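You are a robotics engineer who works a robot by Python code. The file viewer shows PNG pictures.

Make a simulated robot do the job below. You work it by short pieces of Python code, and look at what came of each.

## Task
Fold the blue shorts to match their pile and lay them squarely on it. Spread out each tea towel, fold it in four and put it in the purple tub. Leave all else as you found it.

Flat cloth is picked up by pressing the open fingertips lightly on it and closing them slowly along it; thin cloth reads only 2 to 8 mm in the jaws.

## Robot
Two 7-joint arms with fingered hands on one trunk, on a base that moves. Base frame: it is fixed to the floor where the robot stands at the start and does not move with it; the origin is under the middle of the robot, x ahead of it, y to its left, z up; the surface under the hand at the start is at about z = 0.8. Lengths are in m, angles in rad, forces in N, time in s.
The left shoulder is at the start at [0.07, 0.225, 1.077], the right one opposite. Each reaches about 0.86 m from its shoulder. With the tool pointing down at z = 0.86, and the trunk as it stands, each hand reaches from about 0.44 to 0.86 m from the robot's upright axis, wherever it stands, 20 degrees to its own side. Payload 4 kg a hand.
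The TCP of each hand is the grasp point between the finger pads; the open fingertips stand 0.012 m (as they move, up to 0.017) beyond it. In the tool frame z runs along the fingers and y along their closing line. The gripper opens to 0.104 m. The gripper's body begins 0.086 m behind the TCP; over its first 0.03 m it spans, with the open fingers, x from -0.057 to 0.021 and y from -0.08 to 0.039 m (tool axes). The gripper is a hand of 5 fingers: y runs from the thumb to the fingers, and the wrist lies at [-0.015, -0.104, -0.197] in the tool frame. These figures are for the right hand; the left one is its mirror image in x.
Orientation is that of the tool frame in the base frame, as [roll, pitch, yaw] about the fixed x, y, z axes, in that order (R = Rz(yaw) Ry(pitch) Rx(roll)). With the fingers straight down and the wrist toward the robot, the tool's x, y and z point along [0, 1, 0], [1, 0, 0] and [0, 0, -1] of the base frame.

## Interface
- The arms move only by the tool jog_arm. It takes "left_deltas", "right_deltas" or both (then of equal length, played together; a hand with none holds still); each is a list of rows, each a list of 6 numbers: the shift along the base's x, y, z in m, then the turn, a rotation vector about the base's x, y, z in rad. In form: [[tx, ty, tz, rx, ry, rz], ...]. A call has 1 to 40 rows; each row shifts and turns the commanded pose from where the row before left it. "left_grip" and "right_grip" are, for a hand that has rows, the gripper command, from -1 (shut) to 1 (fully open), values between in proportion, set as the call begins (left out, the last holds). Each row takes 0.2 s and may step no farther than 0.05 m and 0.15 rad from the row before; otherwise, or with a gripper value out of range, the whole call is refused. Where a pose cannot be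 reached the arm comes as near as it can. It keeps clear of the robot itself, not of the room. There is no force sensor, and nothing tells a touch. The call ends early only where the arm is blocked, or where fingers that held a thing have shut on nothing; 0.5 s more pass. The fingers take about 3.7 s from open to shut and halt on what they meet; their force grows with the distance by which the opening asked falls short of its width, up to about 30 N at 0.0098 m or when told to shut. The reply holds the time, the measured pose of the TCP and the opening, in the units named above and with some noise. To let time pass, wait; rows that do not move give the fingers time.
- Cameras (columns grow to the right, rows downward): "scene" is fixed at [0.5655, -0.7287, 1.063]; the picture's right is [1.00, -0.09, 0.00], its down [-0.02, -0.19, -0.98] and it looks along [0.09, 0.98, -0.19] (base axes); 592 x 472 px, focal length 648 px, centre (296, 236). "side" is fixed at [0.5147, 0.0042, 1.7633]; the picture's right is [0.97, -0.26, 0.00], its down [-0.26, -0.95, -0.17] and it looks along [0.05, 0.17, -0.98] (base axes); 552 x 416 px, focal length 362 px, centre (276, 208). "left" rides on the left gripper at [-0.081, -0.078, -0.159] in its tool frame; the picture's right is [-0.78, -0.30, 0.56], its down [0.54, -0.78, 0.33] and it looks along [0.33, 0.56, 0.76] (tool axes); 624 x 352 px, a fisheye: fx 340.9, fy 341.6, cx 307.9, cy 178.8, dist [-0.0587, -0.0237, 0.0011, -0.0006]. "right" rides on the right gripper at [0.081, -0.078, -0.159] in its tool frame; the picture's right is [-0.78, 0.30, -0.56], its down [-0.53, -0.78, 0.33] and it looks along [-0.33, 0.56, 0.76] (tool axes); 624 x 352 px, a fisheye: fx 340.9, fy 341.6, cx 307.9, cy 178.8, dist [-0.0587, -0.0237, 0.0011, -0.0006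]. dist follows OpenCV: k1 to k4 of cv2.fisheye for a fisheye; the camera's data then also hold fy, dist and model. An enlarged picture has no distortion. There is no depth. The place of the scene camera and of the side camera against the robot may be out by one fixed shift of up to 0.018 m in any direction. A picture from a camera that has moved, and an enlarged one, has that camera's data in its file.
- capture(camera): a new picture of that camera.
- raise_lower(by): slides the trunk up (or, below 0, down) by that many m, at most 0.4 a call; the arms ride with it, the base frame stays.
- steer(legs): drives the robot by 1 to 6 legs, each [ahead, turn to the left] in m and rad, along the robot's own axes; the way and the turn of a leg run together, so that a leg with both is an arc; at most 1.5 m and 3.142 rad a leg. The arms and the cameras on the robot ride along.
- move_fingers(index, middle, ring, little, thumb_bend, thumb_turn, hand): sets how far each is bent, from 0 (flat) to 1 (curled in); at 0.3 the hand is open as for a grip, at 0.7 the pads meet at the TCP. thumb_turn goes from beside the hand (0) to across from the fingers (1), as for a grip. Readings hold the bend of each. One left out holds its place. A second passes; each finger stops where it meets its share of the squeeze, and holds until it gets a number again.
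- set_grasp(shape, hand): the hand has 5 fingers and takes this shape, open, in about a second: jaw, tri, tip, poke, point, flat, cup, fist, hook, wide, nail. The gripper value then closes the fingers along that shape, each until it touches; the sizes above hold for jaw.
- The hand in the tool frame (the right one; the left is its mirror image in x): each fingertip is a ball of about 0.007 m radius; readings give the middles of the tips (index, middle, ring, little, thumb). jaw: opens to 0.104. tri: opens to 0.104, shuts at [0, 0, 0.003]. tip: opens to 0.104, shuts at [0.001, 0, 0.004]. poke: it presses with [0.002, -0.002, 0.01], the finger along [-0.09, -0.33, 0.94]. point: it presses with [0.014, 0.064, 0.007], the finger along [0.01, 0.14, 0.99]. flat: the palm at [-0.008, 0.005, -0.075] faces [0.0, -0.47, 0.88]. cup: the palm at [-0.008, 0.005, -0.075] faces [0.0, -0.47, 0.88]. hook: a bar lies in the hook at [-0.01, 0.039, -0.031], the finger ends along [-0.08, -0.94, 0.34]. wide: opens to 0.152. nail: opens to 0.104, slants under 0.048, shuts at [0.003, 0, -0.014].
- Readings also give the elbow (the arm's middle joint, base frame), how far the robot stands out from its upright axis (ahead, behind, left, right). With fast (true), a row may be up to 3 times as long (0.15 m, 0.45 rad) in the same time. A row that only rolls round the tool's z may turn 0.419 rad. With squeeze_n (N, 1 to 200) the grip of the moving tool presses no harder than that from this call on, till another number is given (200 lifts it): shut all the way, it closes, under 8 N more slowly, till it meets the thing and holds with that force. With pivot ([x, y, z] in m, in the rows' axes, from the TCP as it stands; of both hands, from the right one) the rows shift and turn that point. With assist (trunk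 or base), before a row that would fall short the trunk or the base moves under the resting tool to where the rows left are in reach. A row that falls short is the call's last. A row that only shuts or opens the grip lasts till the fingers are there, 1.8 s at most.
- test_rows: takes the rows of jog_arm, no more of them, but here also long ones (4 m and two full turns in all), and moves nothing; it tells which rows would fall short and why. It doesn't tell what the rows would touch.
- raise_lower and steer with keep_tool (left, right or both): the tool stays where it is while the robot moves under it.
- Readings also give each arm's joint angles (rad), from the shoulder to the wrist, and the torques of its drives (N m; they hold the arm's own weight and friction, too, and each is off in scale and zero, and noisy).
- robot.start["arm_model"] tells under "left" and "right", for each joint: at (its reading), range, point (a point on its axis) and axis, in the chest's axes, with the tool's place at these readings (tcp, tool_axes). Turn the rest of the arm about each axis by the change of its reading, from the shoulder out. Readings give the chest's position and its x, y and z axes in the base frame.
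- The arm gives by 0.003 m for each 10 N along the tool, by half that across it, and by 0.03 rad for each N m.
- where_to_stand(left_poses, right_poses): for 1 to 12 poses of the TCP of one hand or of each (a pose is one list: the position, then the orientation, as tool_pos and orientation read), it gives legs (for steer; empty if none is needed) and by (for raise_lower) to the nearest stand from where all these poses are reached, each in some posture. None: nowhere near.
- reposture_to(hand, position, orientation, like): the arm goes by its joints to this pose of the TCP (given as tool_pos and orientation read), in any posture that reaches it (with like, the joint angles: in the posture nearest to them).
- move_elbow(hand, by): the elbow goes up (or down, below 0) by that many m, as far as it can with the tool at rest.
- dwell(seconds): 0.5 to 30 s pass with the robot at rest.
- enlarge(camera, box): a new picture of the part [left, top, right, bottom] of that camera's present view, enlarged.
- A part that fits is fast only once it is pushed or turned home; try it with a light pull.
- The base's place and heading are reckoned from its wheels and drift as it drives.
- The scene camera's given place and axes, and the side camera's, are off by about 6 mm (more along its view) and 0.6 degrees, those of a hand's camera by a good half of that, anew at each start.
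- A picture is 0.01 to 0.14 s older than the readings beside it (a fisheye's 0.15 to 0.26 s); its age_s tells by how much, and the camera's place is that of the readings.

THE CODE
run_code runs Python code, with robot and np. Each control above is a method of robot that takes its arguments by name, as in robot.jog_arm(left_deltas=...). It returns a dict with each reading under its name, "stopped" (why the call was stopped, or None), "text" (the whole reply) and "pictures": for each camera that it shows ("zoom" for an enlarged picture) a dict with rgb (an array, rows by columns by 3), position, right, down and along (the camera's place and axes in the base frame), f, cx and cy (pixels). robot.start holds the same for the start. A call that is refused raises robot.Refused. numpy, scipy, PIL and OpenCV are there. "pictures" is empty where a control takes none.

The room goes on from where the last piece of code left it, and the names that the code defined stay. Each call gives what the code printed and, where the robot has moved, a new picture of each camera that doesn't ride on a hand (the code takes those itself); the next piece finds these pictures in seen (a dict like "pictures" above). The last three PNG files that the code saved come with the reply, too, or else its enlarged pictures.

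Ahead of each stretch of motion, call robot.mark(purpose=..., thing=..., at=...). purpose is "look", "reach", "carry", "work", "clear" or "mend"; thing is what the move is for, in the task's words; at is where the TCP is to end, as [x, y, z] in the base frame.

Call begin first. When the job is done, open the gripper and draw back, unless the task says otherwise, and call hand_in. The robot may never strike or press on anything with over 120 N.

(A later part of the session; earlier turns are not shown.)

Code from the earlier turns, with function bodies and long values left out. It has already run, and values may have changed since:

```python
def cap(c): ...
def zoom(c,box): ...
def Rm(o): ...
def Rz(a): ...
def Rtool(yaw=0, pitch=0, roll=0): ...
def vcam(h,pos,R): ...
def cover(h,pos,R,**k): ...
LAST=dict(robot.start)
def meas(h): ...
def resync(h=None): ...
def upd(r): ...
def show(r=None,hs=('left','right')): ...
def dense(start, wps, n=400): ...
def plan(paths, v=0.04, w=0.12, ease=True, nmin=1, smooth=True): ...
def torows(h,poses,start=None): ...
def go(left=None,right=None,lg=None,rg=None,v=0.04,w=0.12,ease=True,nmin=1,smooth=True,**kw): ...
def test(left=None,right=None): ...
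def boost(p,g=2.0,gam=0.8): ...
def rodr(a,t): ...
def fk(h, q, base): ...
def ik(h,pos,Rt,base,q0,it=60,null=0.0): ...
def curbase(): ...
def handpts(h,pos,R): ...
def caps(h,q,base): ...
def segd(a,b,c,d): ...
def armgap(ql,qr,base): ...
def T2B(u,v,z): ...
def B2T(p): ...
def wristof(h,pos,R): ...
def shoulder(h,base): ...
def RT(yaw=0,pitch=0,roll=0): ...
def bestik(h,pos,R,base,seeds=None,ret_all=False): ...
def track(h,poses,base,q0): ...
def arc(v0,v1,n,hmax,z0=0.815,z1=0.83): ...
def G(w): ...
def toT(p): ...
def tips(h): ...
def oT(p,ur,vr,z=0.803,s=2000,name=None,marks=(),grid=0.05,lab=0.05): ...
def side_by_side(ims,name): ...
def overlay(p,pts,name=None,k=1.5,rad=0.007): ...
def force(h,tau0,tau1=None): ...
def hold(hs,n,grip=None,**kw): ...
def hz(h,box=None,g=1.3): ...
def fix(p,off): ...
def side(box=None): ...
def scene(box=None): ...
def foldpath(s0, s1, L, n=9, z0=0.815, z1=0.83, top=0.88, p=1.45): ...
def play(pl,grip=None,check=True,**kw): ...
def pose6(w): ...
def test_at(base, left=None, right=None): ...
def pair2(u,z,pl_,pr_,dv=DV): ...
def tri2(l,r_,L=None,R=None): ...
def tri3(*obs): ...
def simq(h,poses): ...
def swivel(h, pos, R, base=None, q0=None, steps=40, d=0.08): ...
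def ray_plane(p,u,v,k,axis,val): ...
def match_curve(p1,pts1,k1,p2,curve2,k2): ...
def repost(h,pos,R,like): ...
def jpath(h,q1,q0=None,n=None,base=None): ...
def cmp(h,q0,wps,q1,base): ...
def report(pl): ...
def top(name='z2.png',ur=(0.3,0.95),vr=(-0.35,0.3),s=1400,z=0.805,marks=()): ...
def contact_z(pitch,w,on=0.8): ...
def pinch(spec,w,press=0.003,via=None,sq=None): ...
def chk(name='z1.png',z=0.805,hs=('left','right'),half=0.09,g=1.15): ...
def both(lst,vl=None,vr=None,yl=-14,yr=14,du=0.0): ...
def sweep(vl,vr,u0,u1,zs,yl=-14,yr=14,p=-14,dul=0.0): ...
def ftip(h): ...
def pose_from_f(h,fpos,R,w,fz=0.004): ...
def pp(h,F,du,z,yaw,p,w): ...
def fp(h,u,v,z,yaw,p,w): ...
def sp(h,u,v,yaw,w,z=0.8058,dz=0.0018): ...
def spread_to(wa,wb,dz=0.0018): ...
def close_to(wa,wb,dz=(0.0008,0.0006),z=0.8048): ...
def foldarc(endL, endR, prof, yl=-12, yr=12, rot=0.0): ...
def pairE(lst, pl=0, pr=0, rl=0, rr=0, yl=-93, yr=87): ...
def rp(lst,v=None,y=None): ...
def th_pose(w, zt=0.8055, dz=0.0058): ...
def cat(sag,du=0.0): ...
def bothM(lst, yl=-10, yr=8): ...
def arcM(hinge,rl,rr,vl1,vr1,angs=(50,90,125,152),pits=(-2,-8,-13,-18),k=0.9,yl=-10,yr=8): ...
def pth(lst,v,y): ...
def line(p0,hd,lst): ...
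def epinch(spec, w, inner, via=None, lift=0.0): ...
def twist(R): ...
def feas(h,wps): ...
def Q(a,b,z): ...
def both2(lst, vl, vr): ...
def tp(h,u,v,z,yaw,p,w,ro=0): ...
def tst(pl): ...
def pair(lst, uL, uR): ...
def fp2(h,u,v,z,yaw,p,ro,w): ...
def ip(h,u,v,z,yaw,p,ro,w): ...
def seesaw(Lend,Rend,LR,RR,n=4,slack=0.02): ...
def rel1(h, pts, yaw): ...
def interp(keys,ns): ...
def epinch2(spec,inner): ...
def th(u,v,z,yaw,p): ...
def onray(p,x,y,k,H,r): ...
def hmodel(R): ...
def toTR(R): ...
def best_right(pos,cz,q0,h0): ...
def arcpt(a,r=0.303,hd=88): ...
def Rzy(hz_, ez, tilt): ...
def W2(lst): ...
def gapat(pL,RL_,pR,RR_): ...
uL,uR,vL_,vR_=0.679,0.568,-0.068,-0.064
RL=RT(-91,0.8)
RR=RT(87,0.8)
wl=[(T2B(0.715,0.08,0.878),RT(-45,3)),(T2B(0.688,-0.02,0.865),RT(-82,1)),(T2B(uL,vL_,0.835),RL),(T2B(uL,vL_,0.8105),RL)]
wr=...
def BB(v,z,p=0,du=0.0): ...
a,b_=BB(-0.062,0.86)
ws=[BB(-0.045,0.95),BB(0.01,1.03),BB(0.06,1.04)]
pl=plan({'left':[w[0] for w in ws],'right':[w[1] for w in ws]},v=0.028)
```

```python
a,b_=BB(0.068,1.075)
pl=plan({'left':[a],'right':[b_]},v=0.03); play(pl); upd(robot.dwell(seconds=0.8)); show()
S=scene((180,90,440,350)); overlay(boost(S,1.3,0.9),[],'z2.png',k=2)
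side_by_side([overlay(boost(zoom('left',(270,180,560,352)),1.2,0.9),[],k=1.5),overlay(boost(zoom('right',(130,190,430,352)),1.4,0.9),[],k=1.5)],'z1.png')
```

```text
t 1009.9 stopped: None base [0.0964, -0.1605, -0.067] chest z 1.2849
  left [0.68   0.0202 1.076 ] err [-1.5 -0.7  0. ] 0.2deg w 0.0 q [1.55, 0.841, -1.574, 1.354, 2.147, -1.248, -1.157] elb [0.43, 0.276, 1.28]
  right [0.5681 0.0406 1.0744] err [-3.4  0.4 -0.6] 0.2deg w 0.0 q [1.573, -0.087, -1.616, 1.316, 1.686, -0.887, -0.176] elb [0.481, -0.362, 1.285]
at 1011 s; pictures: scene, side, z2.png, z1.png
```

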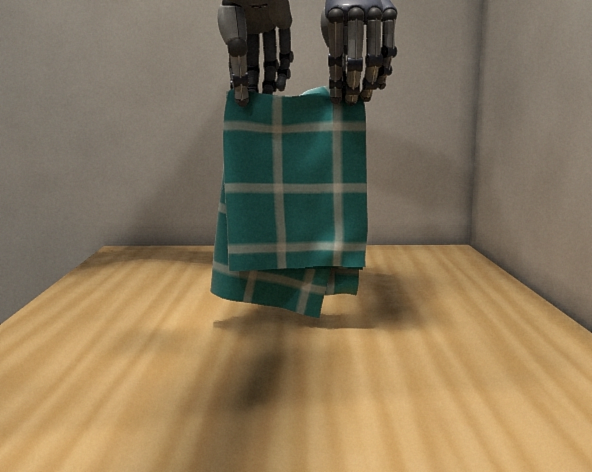

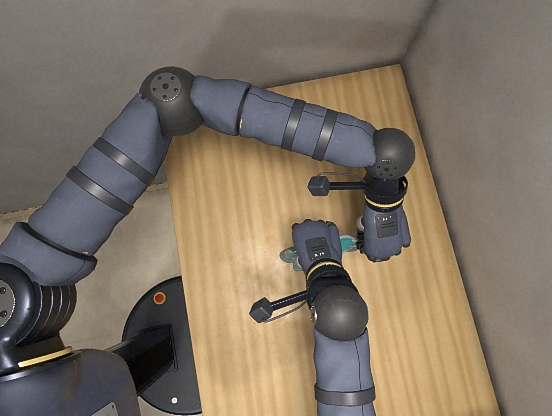

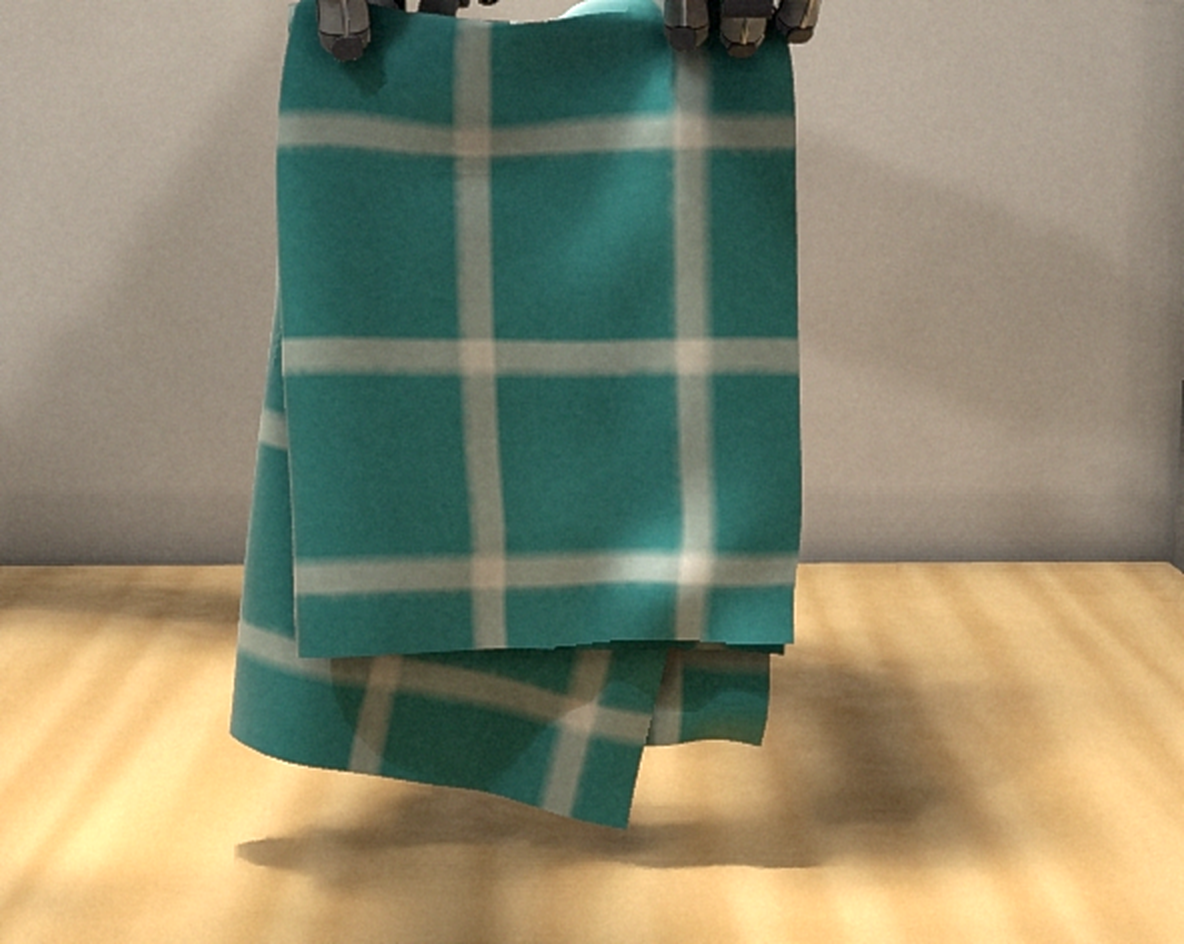

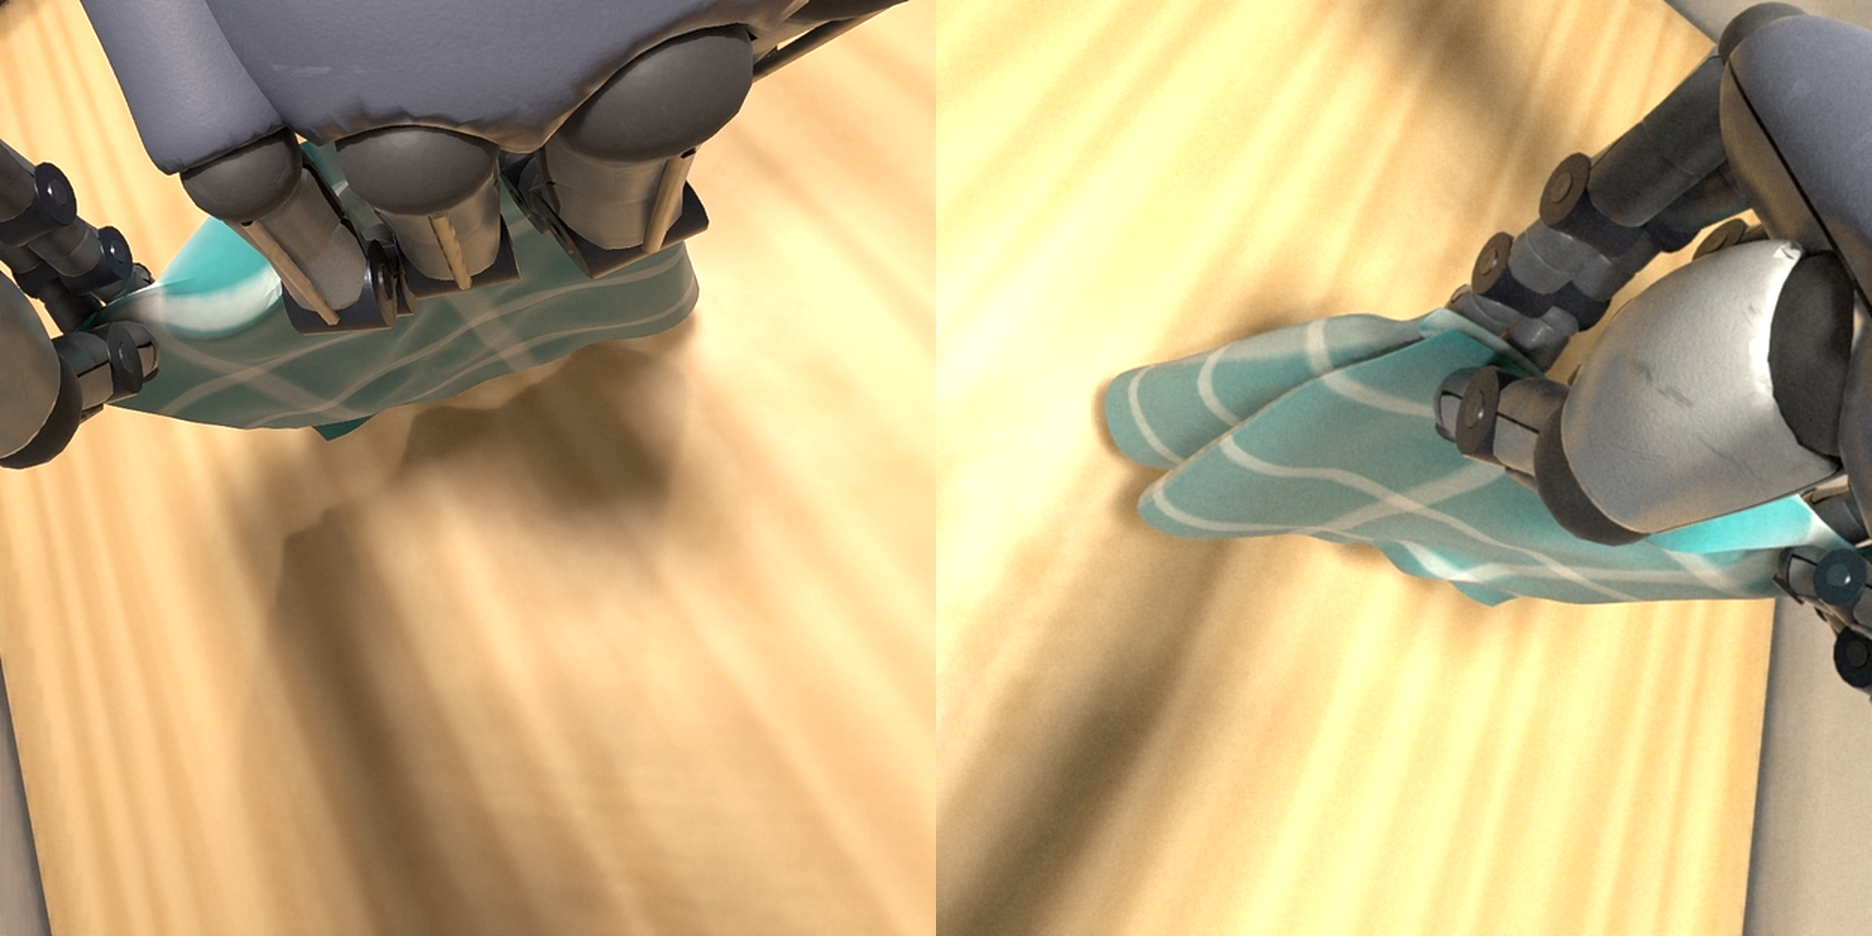

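```python
W=[(0.058,1.052,0,0.0),(0.040,1.02,0,-0.028),(0.002,0.99,3,-0.032),(-0.06,0.945,8,-0.032),(-0.122,0.888,15,-0.032),(-0.166,0.844,22,-0.032),(-0.182,0.828,26,-0.032)]
ws=[BB(*w) for w in W]
pl=plan({'left':[w[0] for w in ws],'right':[w[1] for w in ws]},v=0.025); report(pl); print(tst(pl)[:60])
b=curbase(); ql,_=track('left',pl['left'],b,LAST['left_joint angles']); qr,_=track('right',pl['right'],b,LAST['right_joint angles'])
print([round(float(armgap(a,c,b)),3) for a,c in zip(ql,qr)])
```

```text
left 16 rows; ikerr 0.0002 elbow end [0.49 0.04 1.19] minz 1.19 max v 0.31 wrist minz 1.05 q end [ 1.29 -0.03 -1.94  0.9   1.69 -0.96 -0.65] margin [1.44 0.37 0.63 0.87 0.72 0.78 1.84] max step 0.13
right 16 rows; ikerr 0.0002 elbow end [ 0.36 -0.57  1.08] minz 1.08 max v -0.34 wrist minz 0.96 q end [ 0.72  0.67 -1.37  1.52  2.18 -0.58 -1.54] margin [1.42 0.33 0.77 0.78 0.68 1.13 1.46] max step 0.24
span [0.112 0.112] gap 0.011
every row is in reach
left fingertips at the last pose, as n
[0.011, 0.011, 0.011, 0.011, 0.011, 0.011, 0.012, 0.012, 0.012, 0.012, 0.012, 0.012, 0.013, 0.013, 0.013, 0.013]
at 1011 s; pictures: scene, side
```

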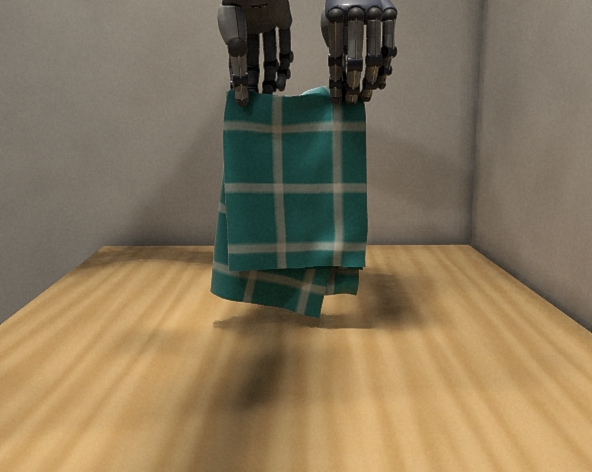

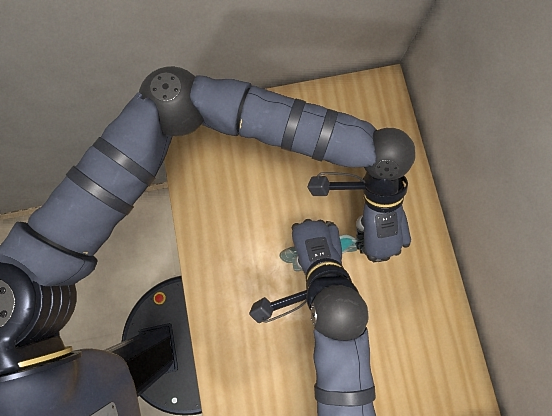

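```python
robot.mark(purpose='work',thing='teal tea towel, second fold',at=list(map(float,ws[-1][1][0])))
play(pl); show()
top('z2.png',ur=(0.42,0.78),vr=(-0.28,0.16),s=2400)
overlay(boost(scene((140,270,440,472)),1.2,0.9),[],'z1.png',k=2)
```

```text
t 1014.6 stopped: None base [0.0964, -0.1605, -0.067] chest z 1.285
  left [ 0.6325 -0.2274  0.8287] err [-1.8 -0.8 -0.3] 0.5deg w 0.0 q [1.283, -0.017, -1.918, 0.918, 1.667, -0.963, -0.635] elb [0.493, 0.015, 1.185]
  right [ 0.5207 -0.2072  0.8279] err [-3.6  0.2 -0.1] 0.3deg w 0.0 q [0.682, 0.672, -1.333, 1.531, 2.126, -0.592, -1.504] elb [0.314, -0.59, 1.078]
at 1016 s; pictures: scene, side, z2.png, z1.png
```

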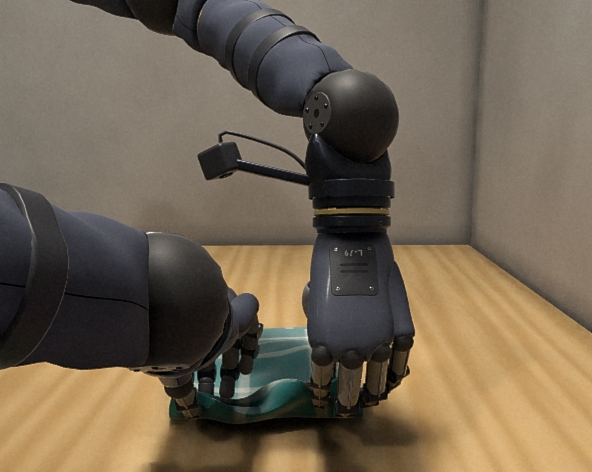

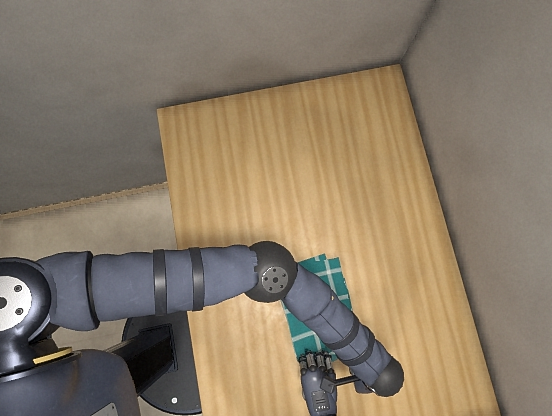

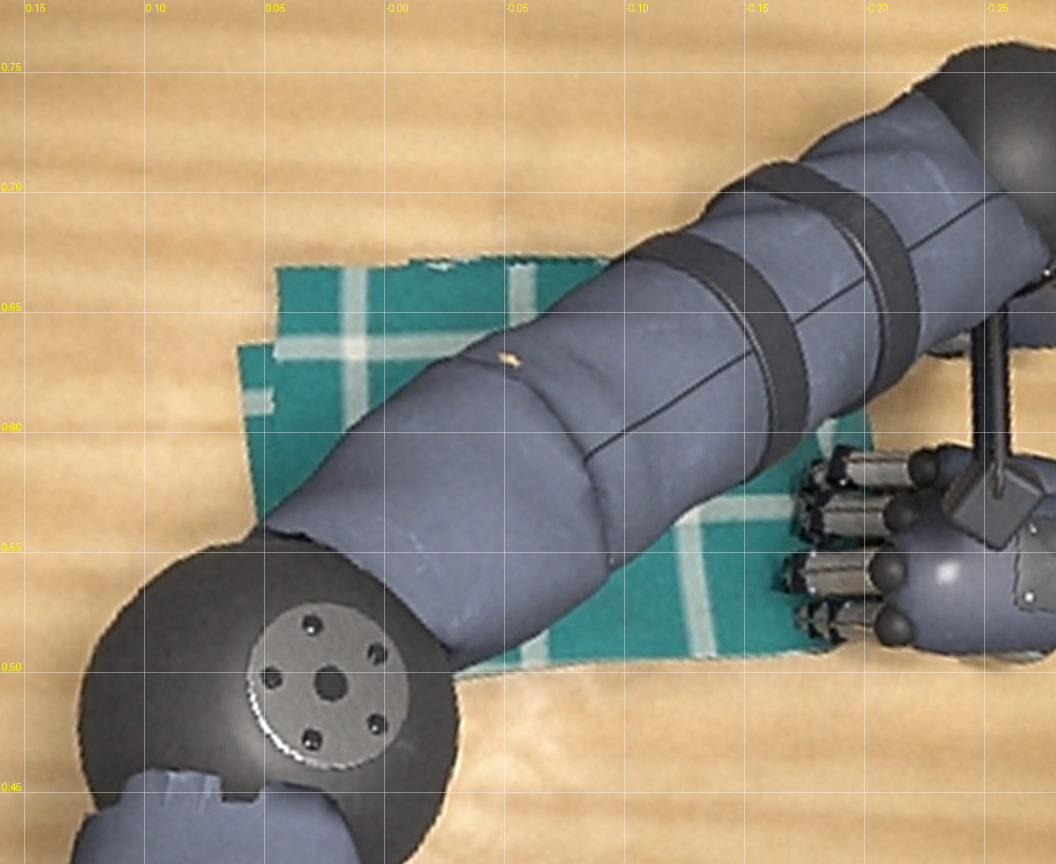

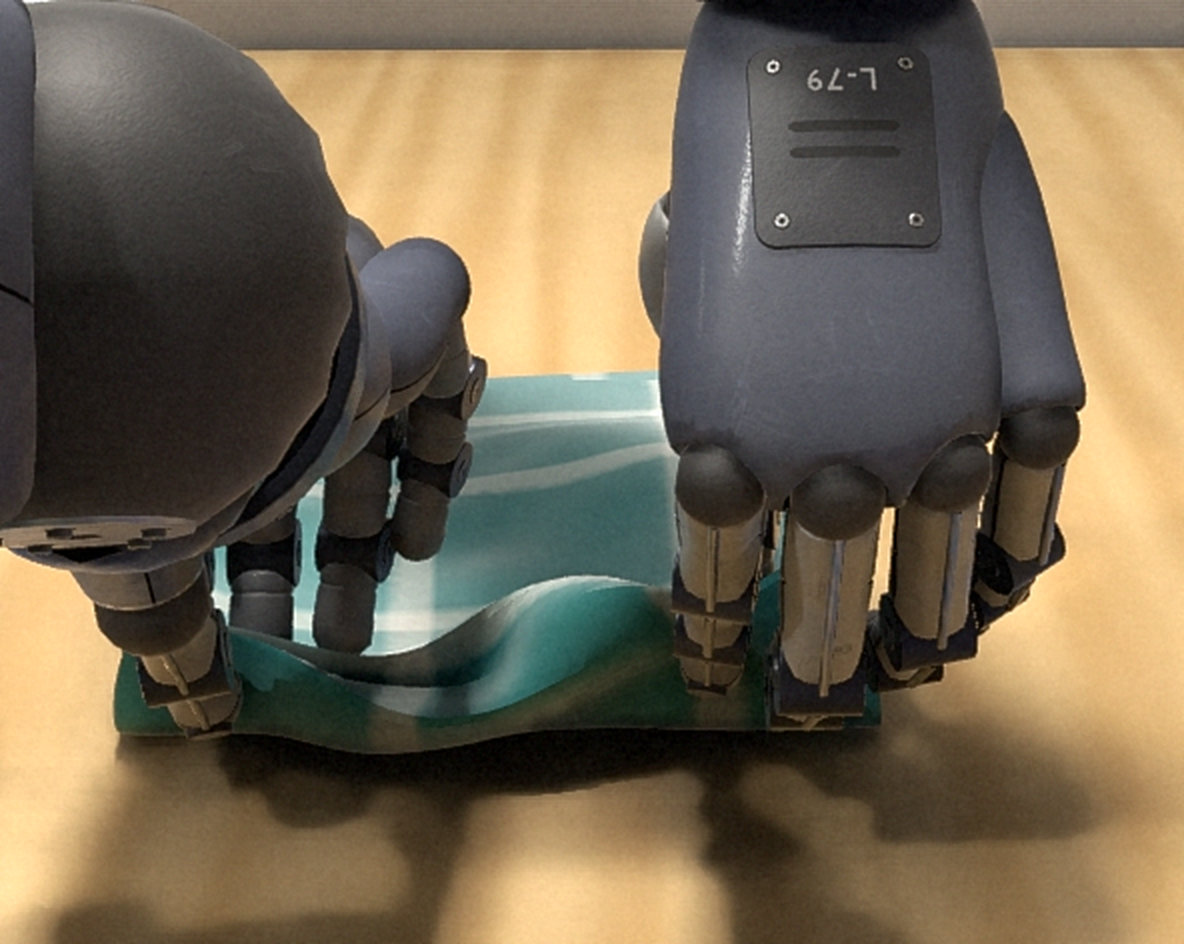

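```python
a,b_=BB(-0.186,0.829,26,-0.032)
robot.mark(purpose='clear',thing='teal tea towel, let go of the second fold',at=list(map(float,BB(-0.245,0.885,12,-0.032)[1][0])))
play(plan({'left':[a],'right':[b_]},nmin=4,ease=False),{'left':G(0.03),'right':G(0.05)},check=False)
ws=[BB(-0.215,0.832,24,-0.032),BB(-0.243,0.842,20,-0.032),BB(-0.248,0.885,12,-0.032)]
pl=plan({'left':[w[0] for w in ws],'right':[w[1] for w in ws]},v=0.018); report(pl); play(pl); show()
side_by_side([overlay(cap('left'),[],k=1.5),overlay(cap('right'),[],k=1.5)],'z2.png')
overlay(boost(scene((140,270,440,472)),1.2,0.9),[],'z1.png',k=2)
```

```text
left 7 rows; ikerr 0.0003 elbow end [0.49 0.05 1.19] minz 1.18 max v 0.05 wrist minz 1.05 q end [ 1.3   0.01 -1.74  1.    1.7  -0.92 -0.66] margin [1.67 0.29 0.7  0.76 1.16 1.01 2.31] max step 0.09
right 7 rows; ikerr 0.0003 elbow end [ 0.37 -0.62  1.16] minz 1.08 max v -0.58 wrist minz 0.96 q end [ 0.98  0.86 -1.52  1.77  1.84 -0.63 -1.03] margin [1.84 1.09 1.05 0.74 0.73 1.36 1.49] max step 0.17
span [0.112 0.112] gap 0.012
t 1018.6 stopped: None base [0.0964, -0.1605, -0.067] chest z 1.2846
  left [ 0.6286 -0.2941  0.8865] err [-1.7 -1.6  0.5] 0.3deg w 0.0302 q [1.194, 0.017, -1.541, 1.004, 1.501, -1.026, -0.646] elb [0.487, 0.025, 1.163]
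  right [ 0.5167 -0.2734  0.8844] err [-3.6 -0.1 -0.6] 0.5deg w 0.0504 q [0.981, 0.869, -1.531, 1.791, 1.838, -0.614, -1.019] elb [0.326, -0.641, 1.158]
at 1019 s; pictures: scene, side, z2.png, z1.png
```

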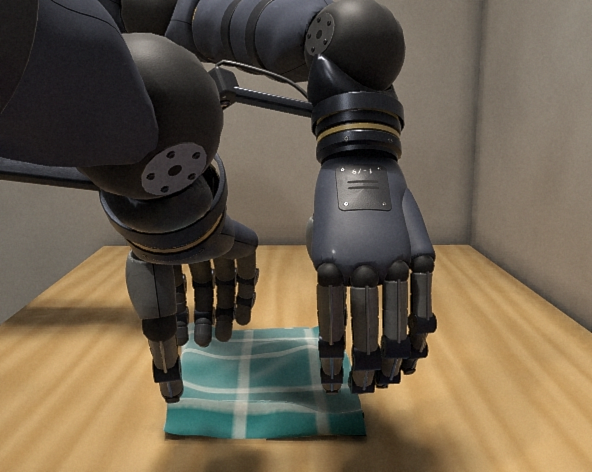

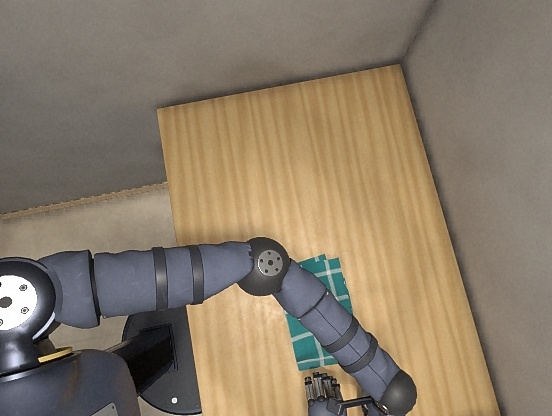

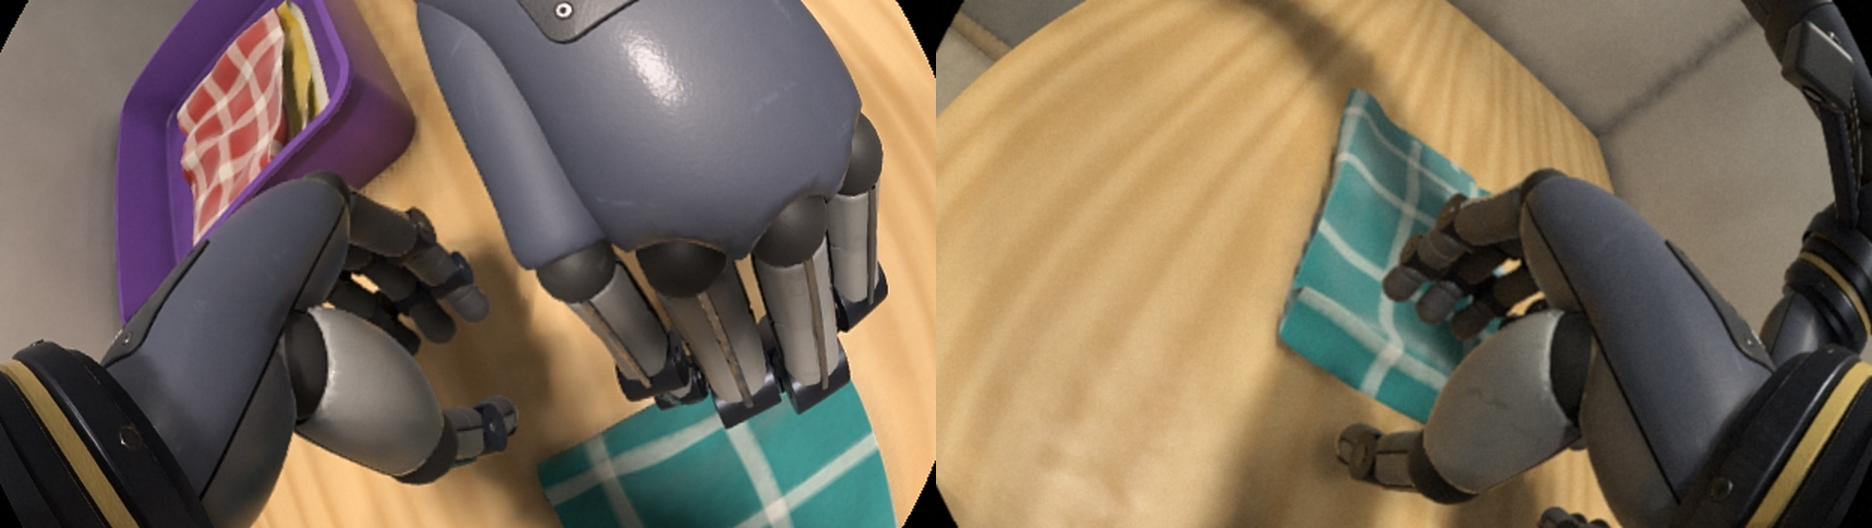

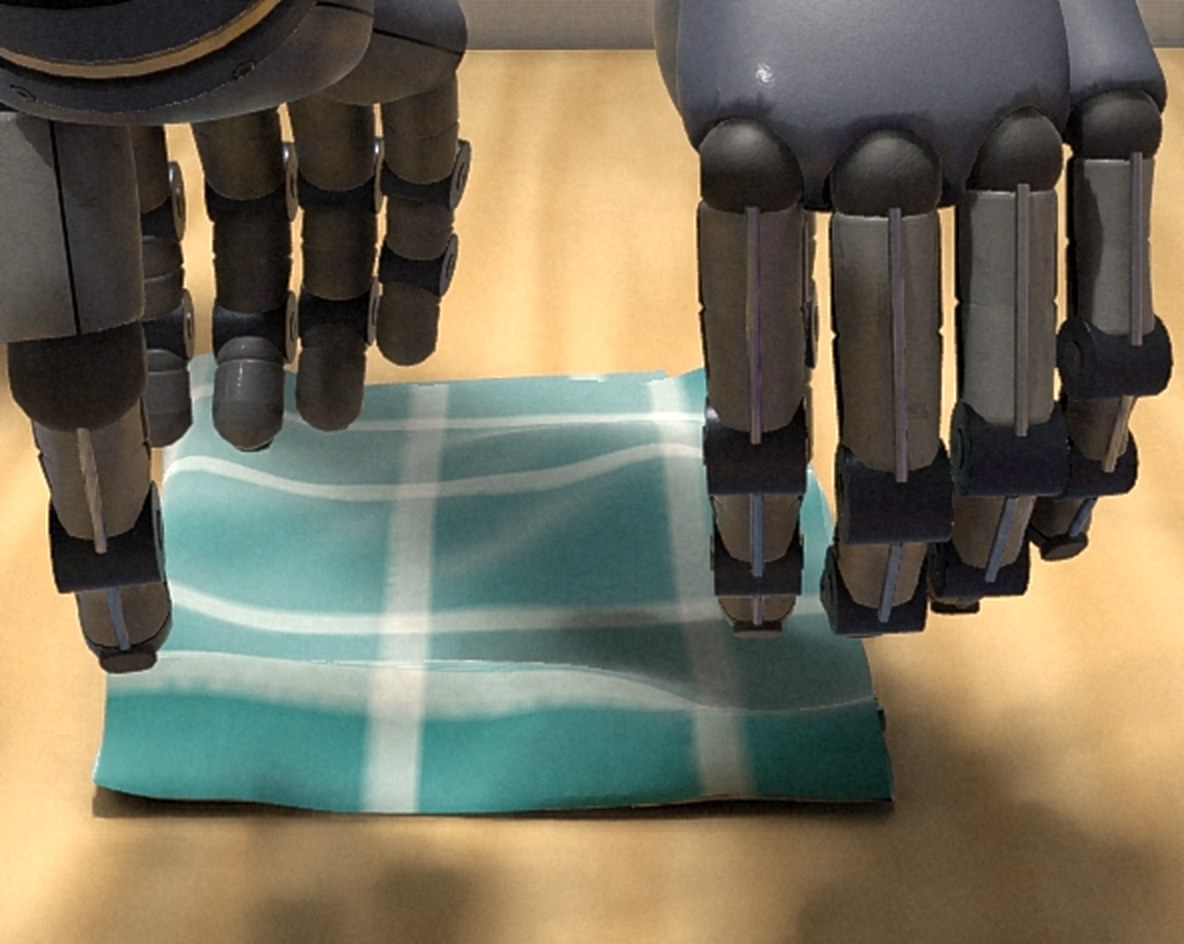

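```python
wl=[(T2B(0.675,-0.18,0.905),RT(-82,-5)),(T2B(0.70,-0.02,0.915),RT(-45,0)),(T2B(0.68,0.12,0.885),RT(-12,0))]
wr=[(T2B(0.538,-0.25,0.895),RT(80,8)),(T2B(0.555,-0.262,0.90),RT(45,3)),(T2B(0.575,-0.262,0.895),RT(0,0))]
pl=plan({'left':wl,'right':wr},v=0.035,w=0.125); report(pl)
robot.mark(purpose='reach',thing='teal tea towel, closed edge',at=list(map(float,T2B(0.59,-0.19,0.81))))
play(pl); show()
D=side((270,235,390,390)); oT(D,(0.45,0.72),(-0.25,0.11),s=3200,z=0.81,name='z2.png',grid=0.01,lab=0.02)
overlay(boost(scene((140,270,440,472)),1.2,0.9),[],'z1.png',k=2)
```

```text
left 15 rows; ikerr 0.0002 elbow end [0.34 0.33 1.18] minz 1.16 max v 0.33 wrist minz 1.08 q end [ 0.97  0.99 -1.38  1.67  0.77 -0.75  0.73] margin [1.77 0.48 1.04 0.85 1.33 0.99 2.27] max step 0.15
right 15 rows; ikerr 0.0002 elbow end [ 0.37 -0.57  1.1 ] minz 1.1 max v -0.57 wrist minz 1.06 q end [ 0.78  0.67 -1.32  2.05  0.29 -1.43  1.32] margin [1.87 1.07 0.91 0.42 1.06 0.58 1.68] max step 0.28
span [0.118 0.396] gap 0.02
t 1022.0 stopped: None base [0.0964, -0.1605, -0.067] chest z 1.2842
  left [0.6841 0.0776 0.8847] err [-2.  -0.7 -0.3] 0.5deg w 0.0298 q [0.949, 0.991, -1.363, 1.681, 0.754, -0.754, 0.745] elb [0.36, 0.314, 1.173]
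  right [ 0.5545 -0.2965  0.8943] err [-3.4  0.1 -0.7] 0.4deg w 0.0504 q [0.742, 0.667, -1.29, 2.061, 0.265, -1.442, 1.309] elb [0.327, -0.59, 1.088]
at 1022 s; pictures: scene, side, z2.png, z1.png
```

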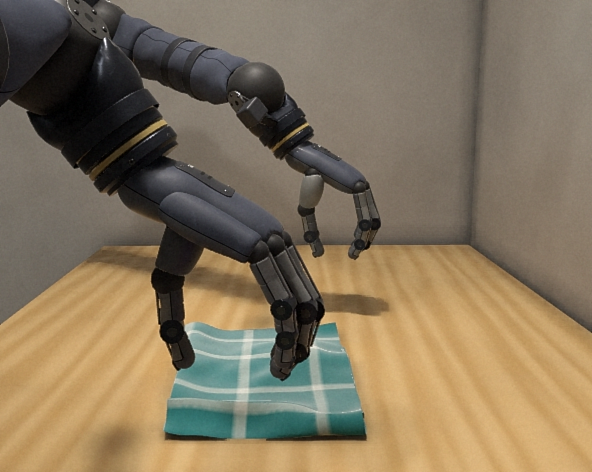

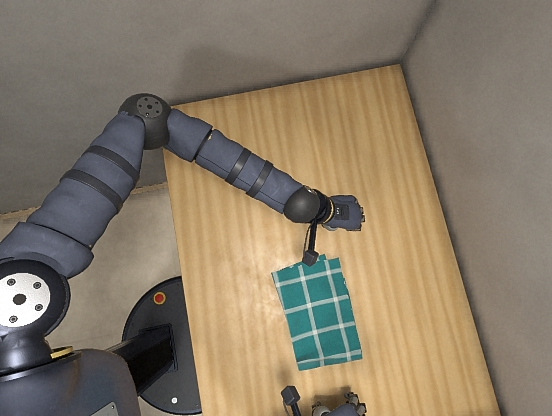

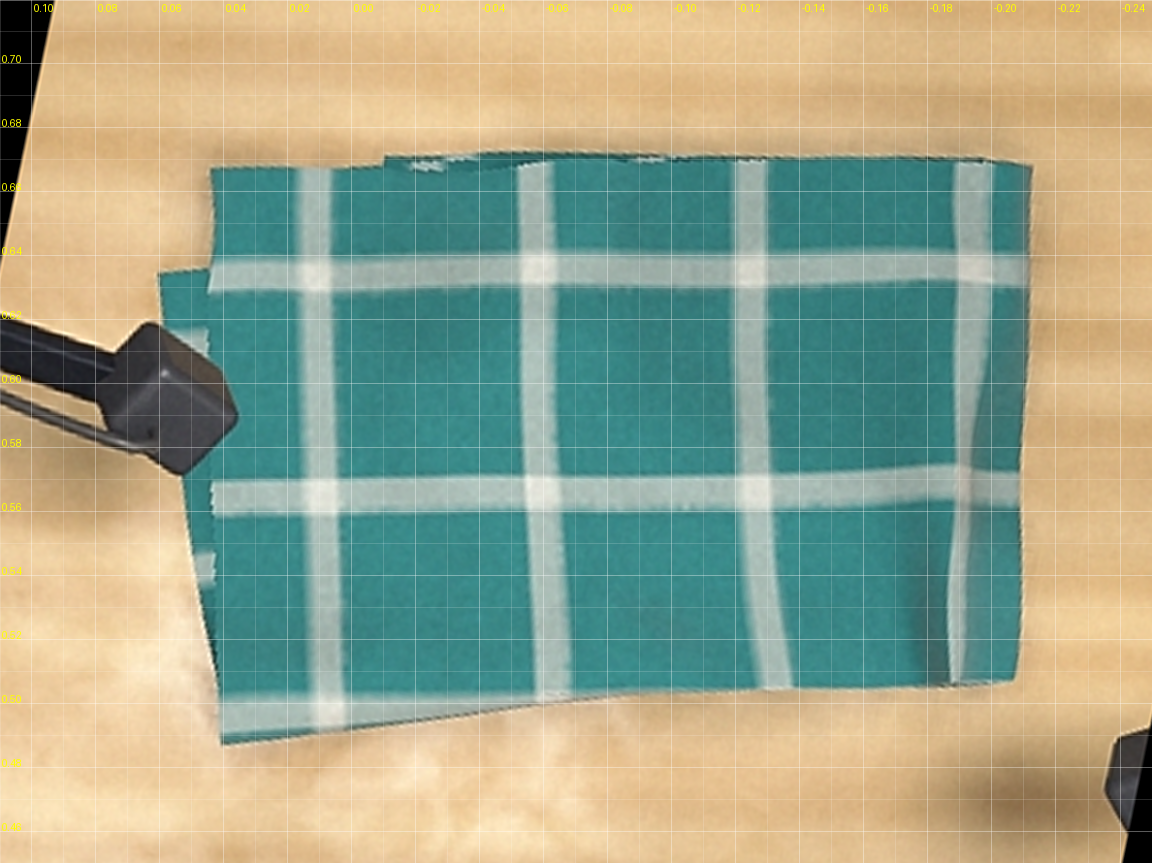

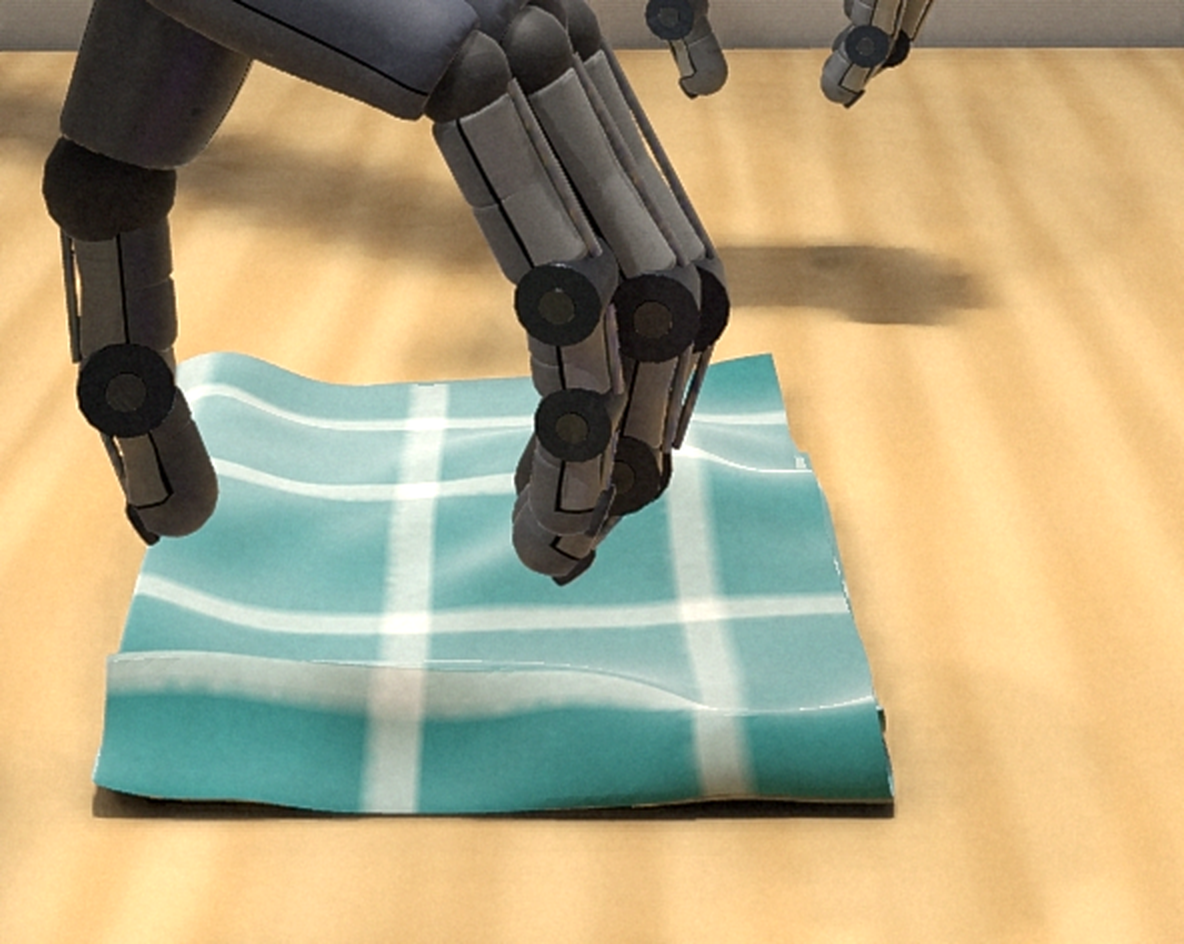

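```python
S=scene((140,270,440,472))
for nm,x,y,v in [('crest near',150,655,-0.189),('crest mid',520,662,-0.192),('crest far',720,708,-0.195),('edge bottom',520,812,-0.209),('top at stripe',520,618,-0.125),('top stripe2',450,490,-0.058)]:
    print(nm,ray_plane(S,x,y,2,1,v).round(4))
R2=zoom('right',(200,0,500,250)); overlay(boost(R2,1.2,0.9),[],'z1.png',k=1.8)
```

```text
crest near [ 0.52   -0.189   0.8262]
crest mid [ 0.5981 -0.192   0.8251]
crest far [ 0.6403 -0.195   0.8156]
edge bottom [ 0.5981 -0.209   0.7999]
top at stripe [ 0.5973 -0.125   0.8047]
top stripe2 [ 0.5782 -0.058   0.8106]
at 1022 s; pictures: z1.png
```

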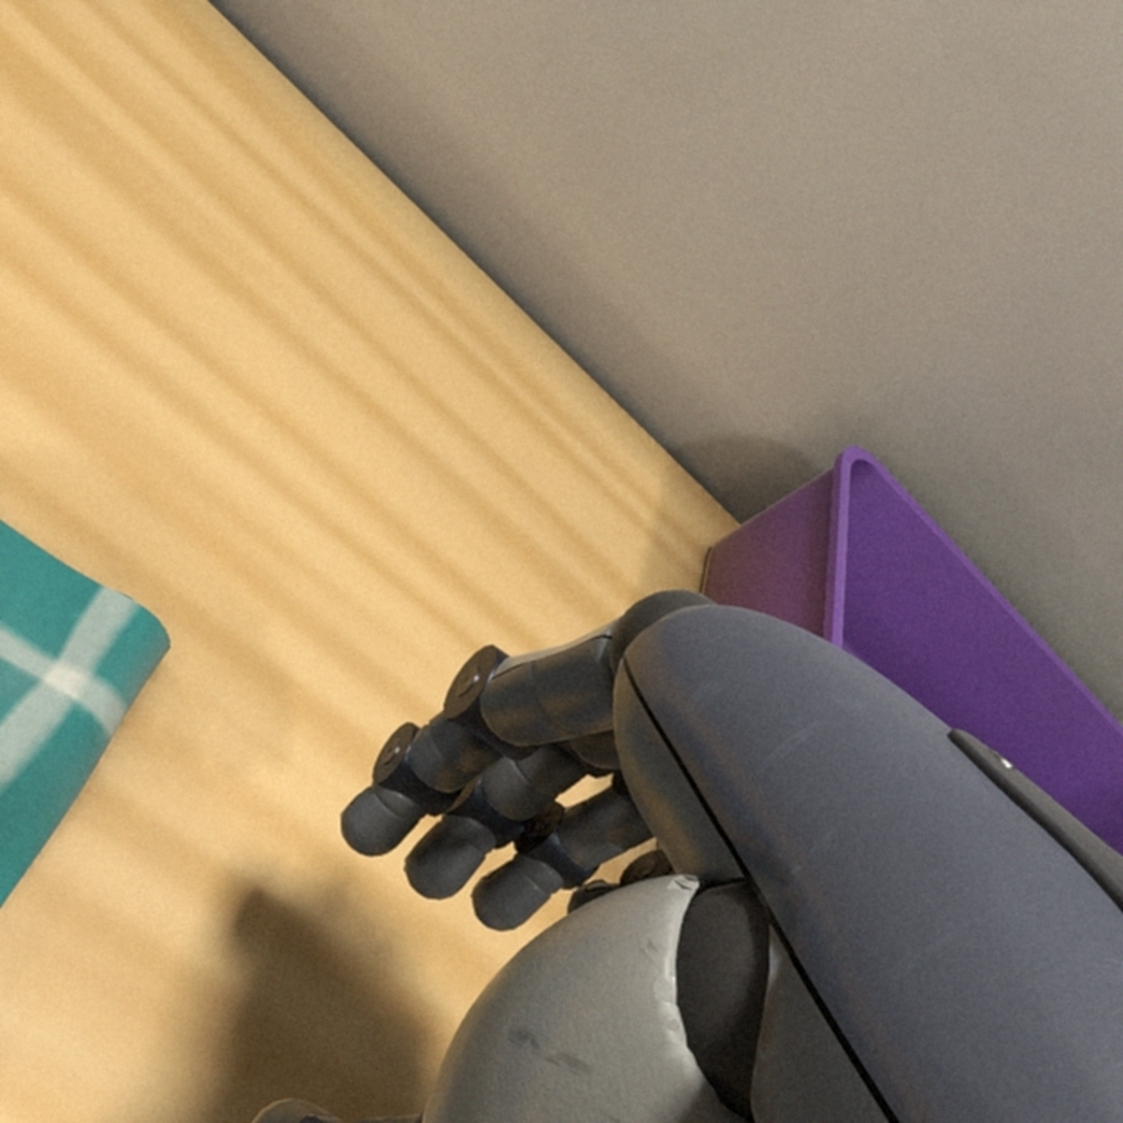

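```python
pl=plan({'left':[(T2B(0.72,0.17,0.92),RT(-8,8)),(T2B(0.74,0.21,0.96),RT(-5,15))],'right':[(T2B(0.585,-0.225,0.885),RT(-42,-2)),(T2B(0.592,-0.19,0.86),RT(-82,-2))]},v=0.03,w=0.125); report(pl)
robot.mark(purpose='reach',thing='teal tea towel, closed edge',at=list(map(float,T2B(0.59,-0.187,0.811))))
play(pl,{'right':G(0.07)})
epinch({'right':(0.586,-0.144,0.811,-84,-0.5)},0.07,{'right':'t'}); show()
print(LAST['right_fingertips'])
side_by_side([hz('right'),overlay(boost(scene((140,270,440,472)),1.2,0.9),[],k=1.6)],'z1.png')
```

```text
left 13 rows; ikerr 0.0002 elbow end [0.31 0.36 1.2 ] minz 1.17 max v 0.36 wrist minz 1.08 q end [ 0.97  1.12 -1.26  1.6   0.71 -0.56  0.77] margin [1.99 1.39 1.2  0.85 2.09 1.26 2.23] max step 0.02
right 13 rows; ikerr 0.0003 elbow end [ 0.45 -0.38  1.11] minz 1.04 max v -0.38 wrist minz 1.06 q end [ 1.    0.07 -1.5   1.32  0.73 -2.01  2.64] margin [1.84 0.47 1.07 0.48 2.14 0.   0.36] max step 0.25
span [0.399 0.438] gap 0.162
right give 1.9 3.4 thumb y -0.0186 index y 0.0012 middle y 0.0057 w 0.006
t 1029.2 stopped: None base [0.0964, -0.1605, -0.067] chest z 1.2849
  left [0.7492 0.1631 0.9594] err [-2.2 -1.3 -0.6] 0.4deg w 0.0298 q [0.951, 1.122, -1.246, 1.614, 0.679, -0.56, 0.794] elb [0.334, 0.339, 1.197]
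  right [ 0.5736 -0.1899  0.8144] err [-2.9 -1.4  3.4] 0.2deg w 0.006 q [0.937, -0.098, -1.548, 1.059, 0.686, -1.92, 2.667] elb [0.418, -0.355, 1.092]
[[0.0054, 0.0012, 0.004], [-0.0112, 0.0057, 0.0037], [-0.0266, 0.001, 0.0007], [-0.0425, 0.0428, -0.0116], [-0.0009, -0.0186, 0.0028]]
at 1030 s; pictures: scene, side, z1.png
```

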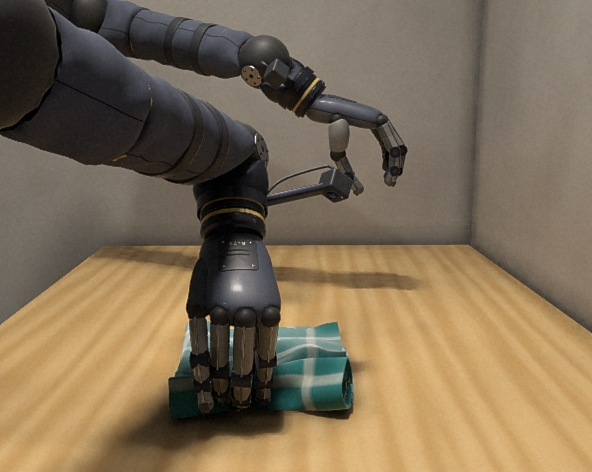

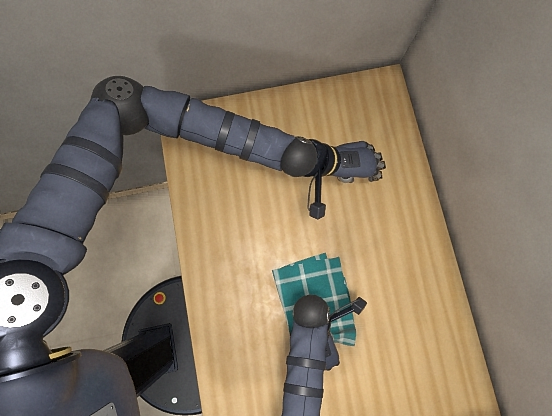

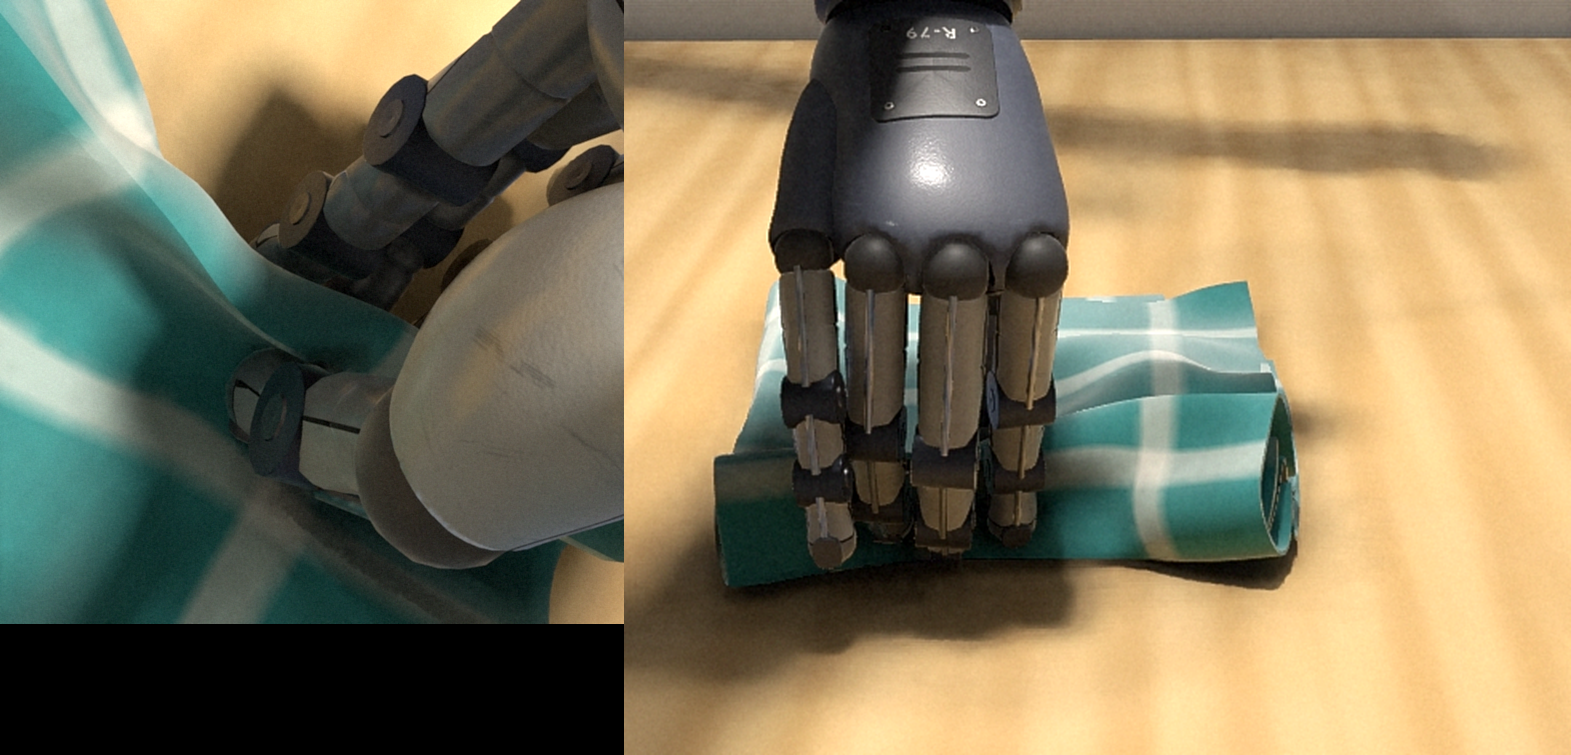

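```python
robot.mark(purpose='carry',thing='teal tea towel, to the purple tub',at=list(map(float,T2B(0.787,-0.66,0.858))))
pl=plan({'right':[(T2B(0.592,-0.162,0.842),RT(-82,-6)),(T2B(0.612,-0.195,0.856),RT(-74,-12,2))]},v=0.016,w=0.08); report(pl); play(pl); show(hs=('right',))
print(LAST['right_fingertips'])
D=side((270,235,400,400)); oT(D,(0.45,0.74),(-0.25,0.11),s=3000,z=0.806,name='z2.png',grid=0.01,lab=0.02)
side_by_side([hz('right'),overlay(boost(scene((140,250,440,472)),1.2,0.9),[],k=1.6)],'z1.png')
overlay(boost(zoom('left',(440,60,624,300)),1.2,0.9),[],'z3.png',k=1.6)
```

```text
right 6 rows; ikerr 0.0002 elbow end [ 0.45 -0.42  1.11] minz 1.09 max v -0.33 wrist minz 1.02 q end [ 1.    0.19 -1.47  1.42  0.74 -1.81  2.5 ] margin [1.96 0.32 1.03 1.05 2.12 0.08 0.35] max step 0.09
t 1031.3 stopped: None base [0.0964, -0.1605, -0.067] chest z 1.2839
  right [ 0.5958 -0.2318  0.8553] err [-3.2  0.2 -0.7] 0.2deg w 0.0006 q [1.004, 0.199, -1.473, 1.433, 0.744, -1.817, 2.517] elb [0.426, -0.453, 1.109]
[[0.0042, 0.0017, 0.003], [-0.0098, 0.0024, 0.0039], [-0.0277, 0.0014, 0.001], [-0.0429, 0.0337, -0.0123], [-0.0023, -0.0178, 0.0025]]
at 1031 s; pictures: scene, side, z2.png, z1.png, z3.png
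```

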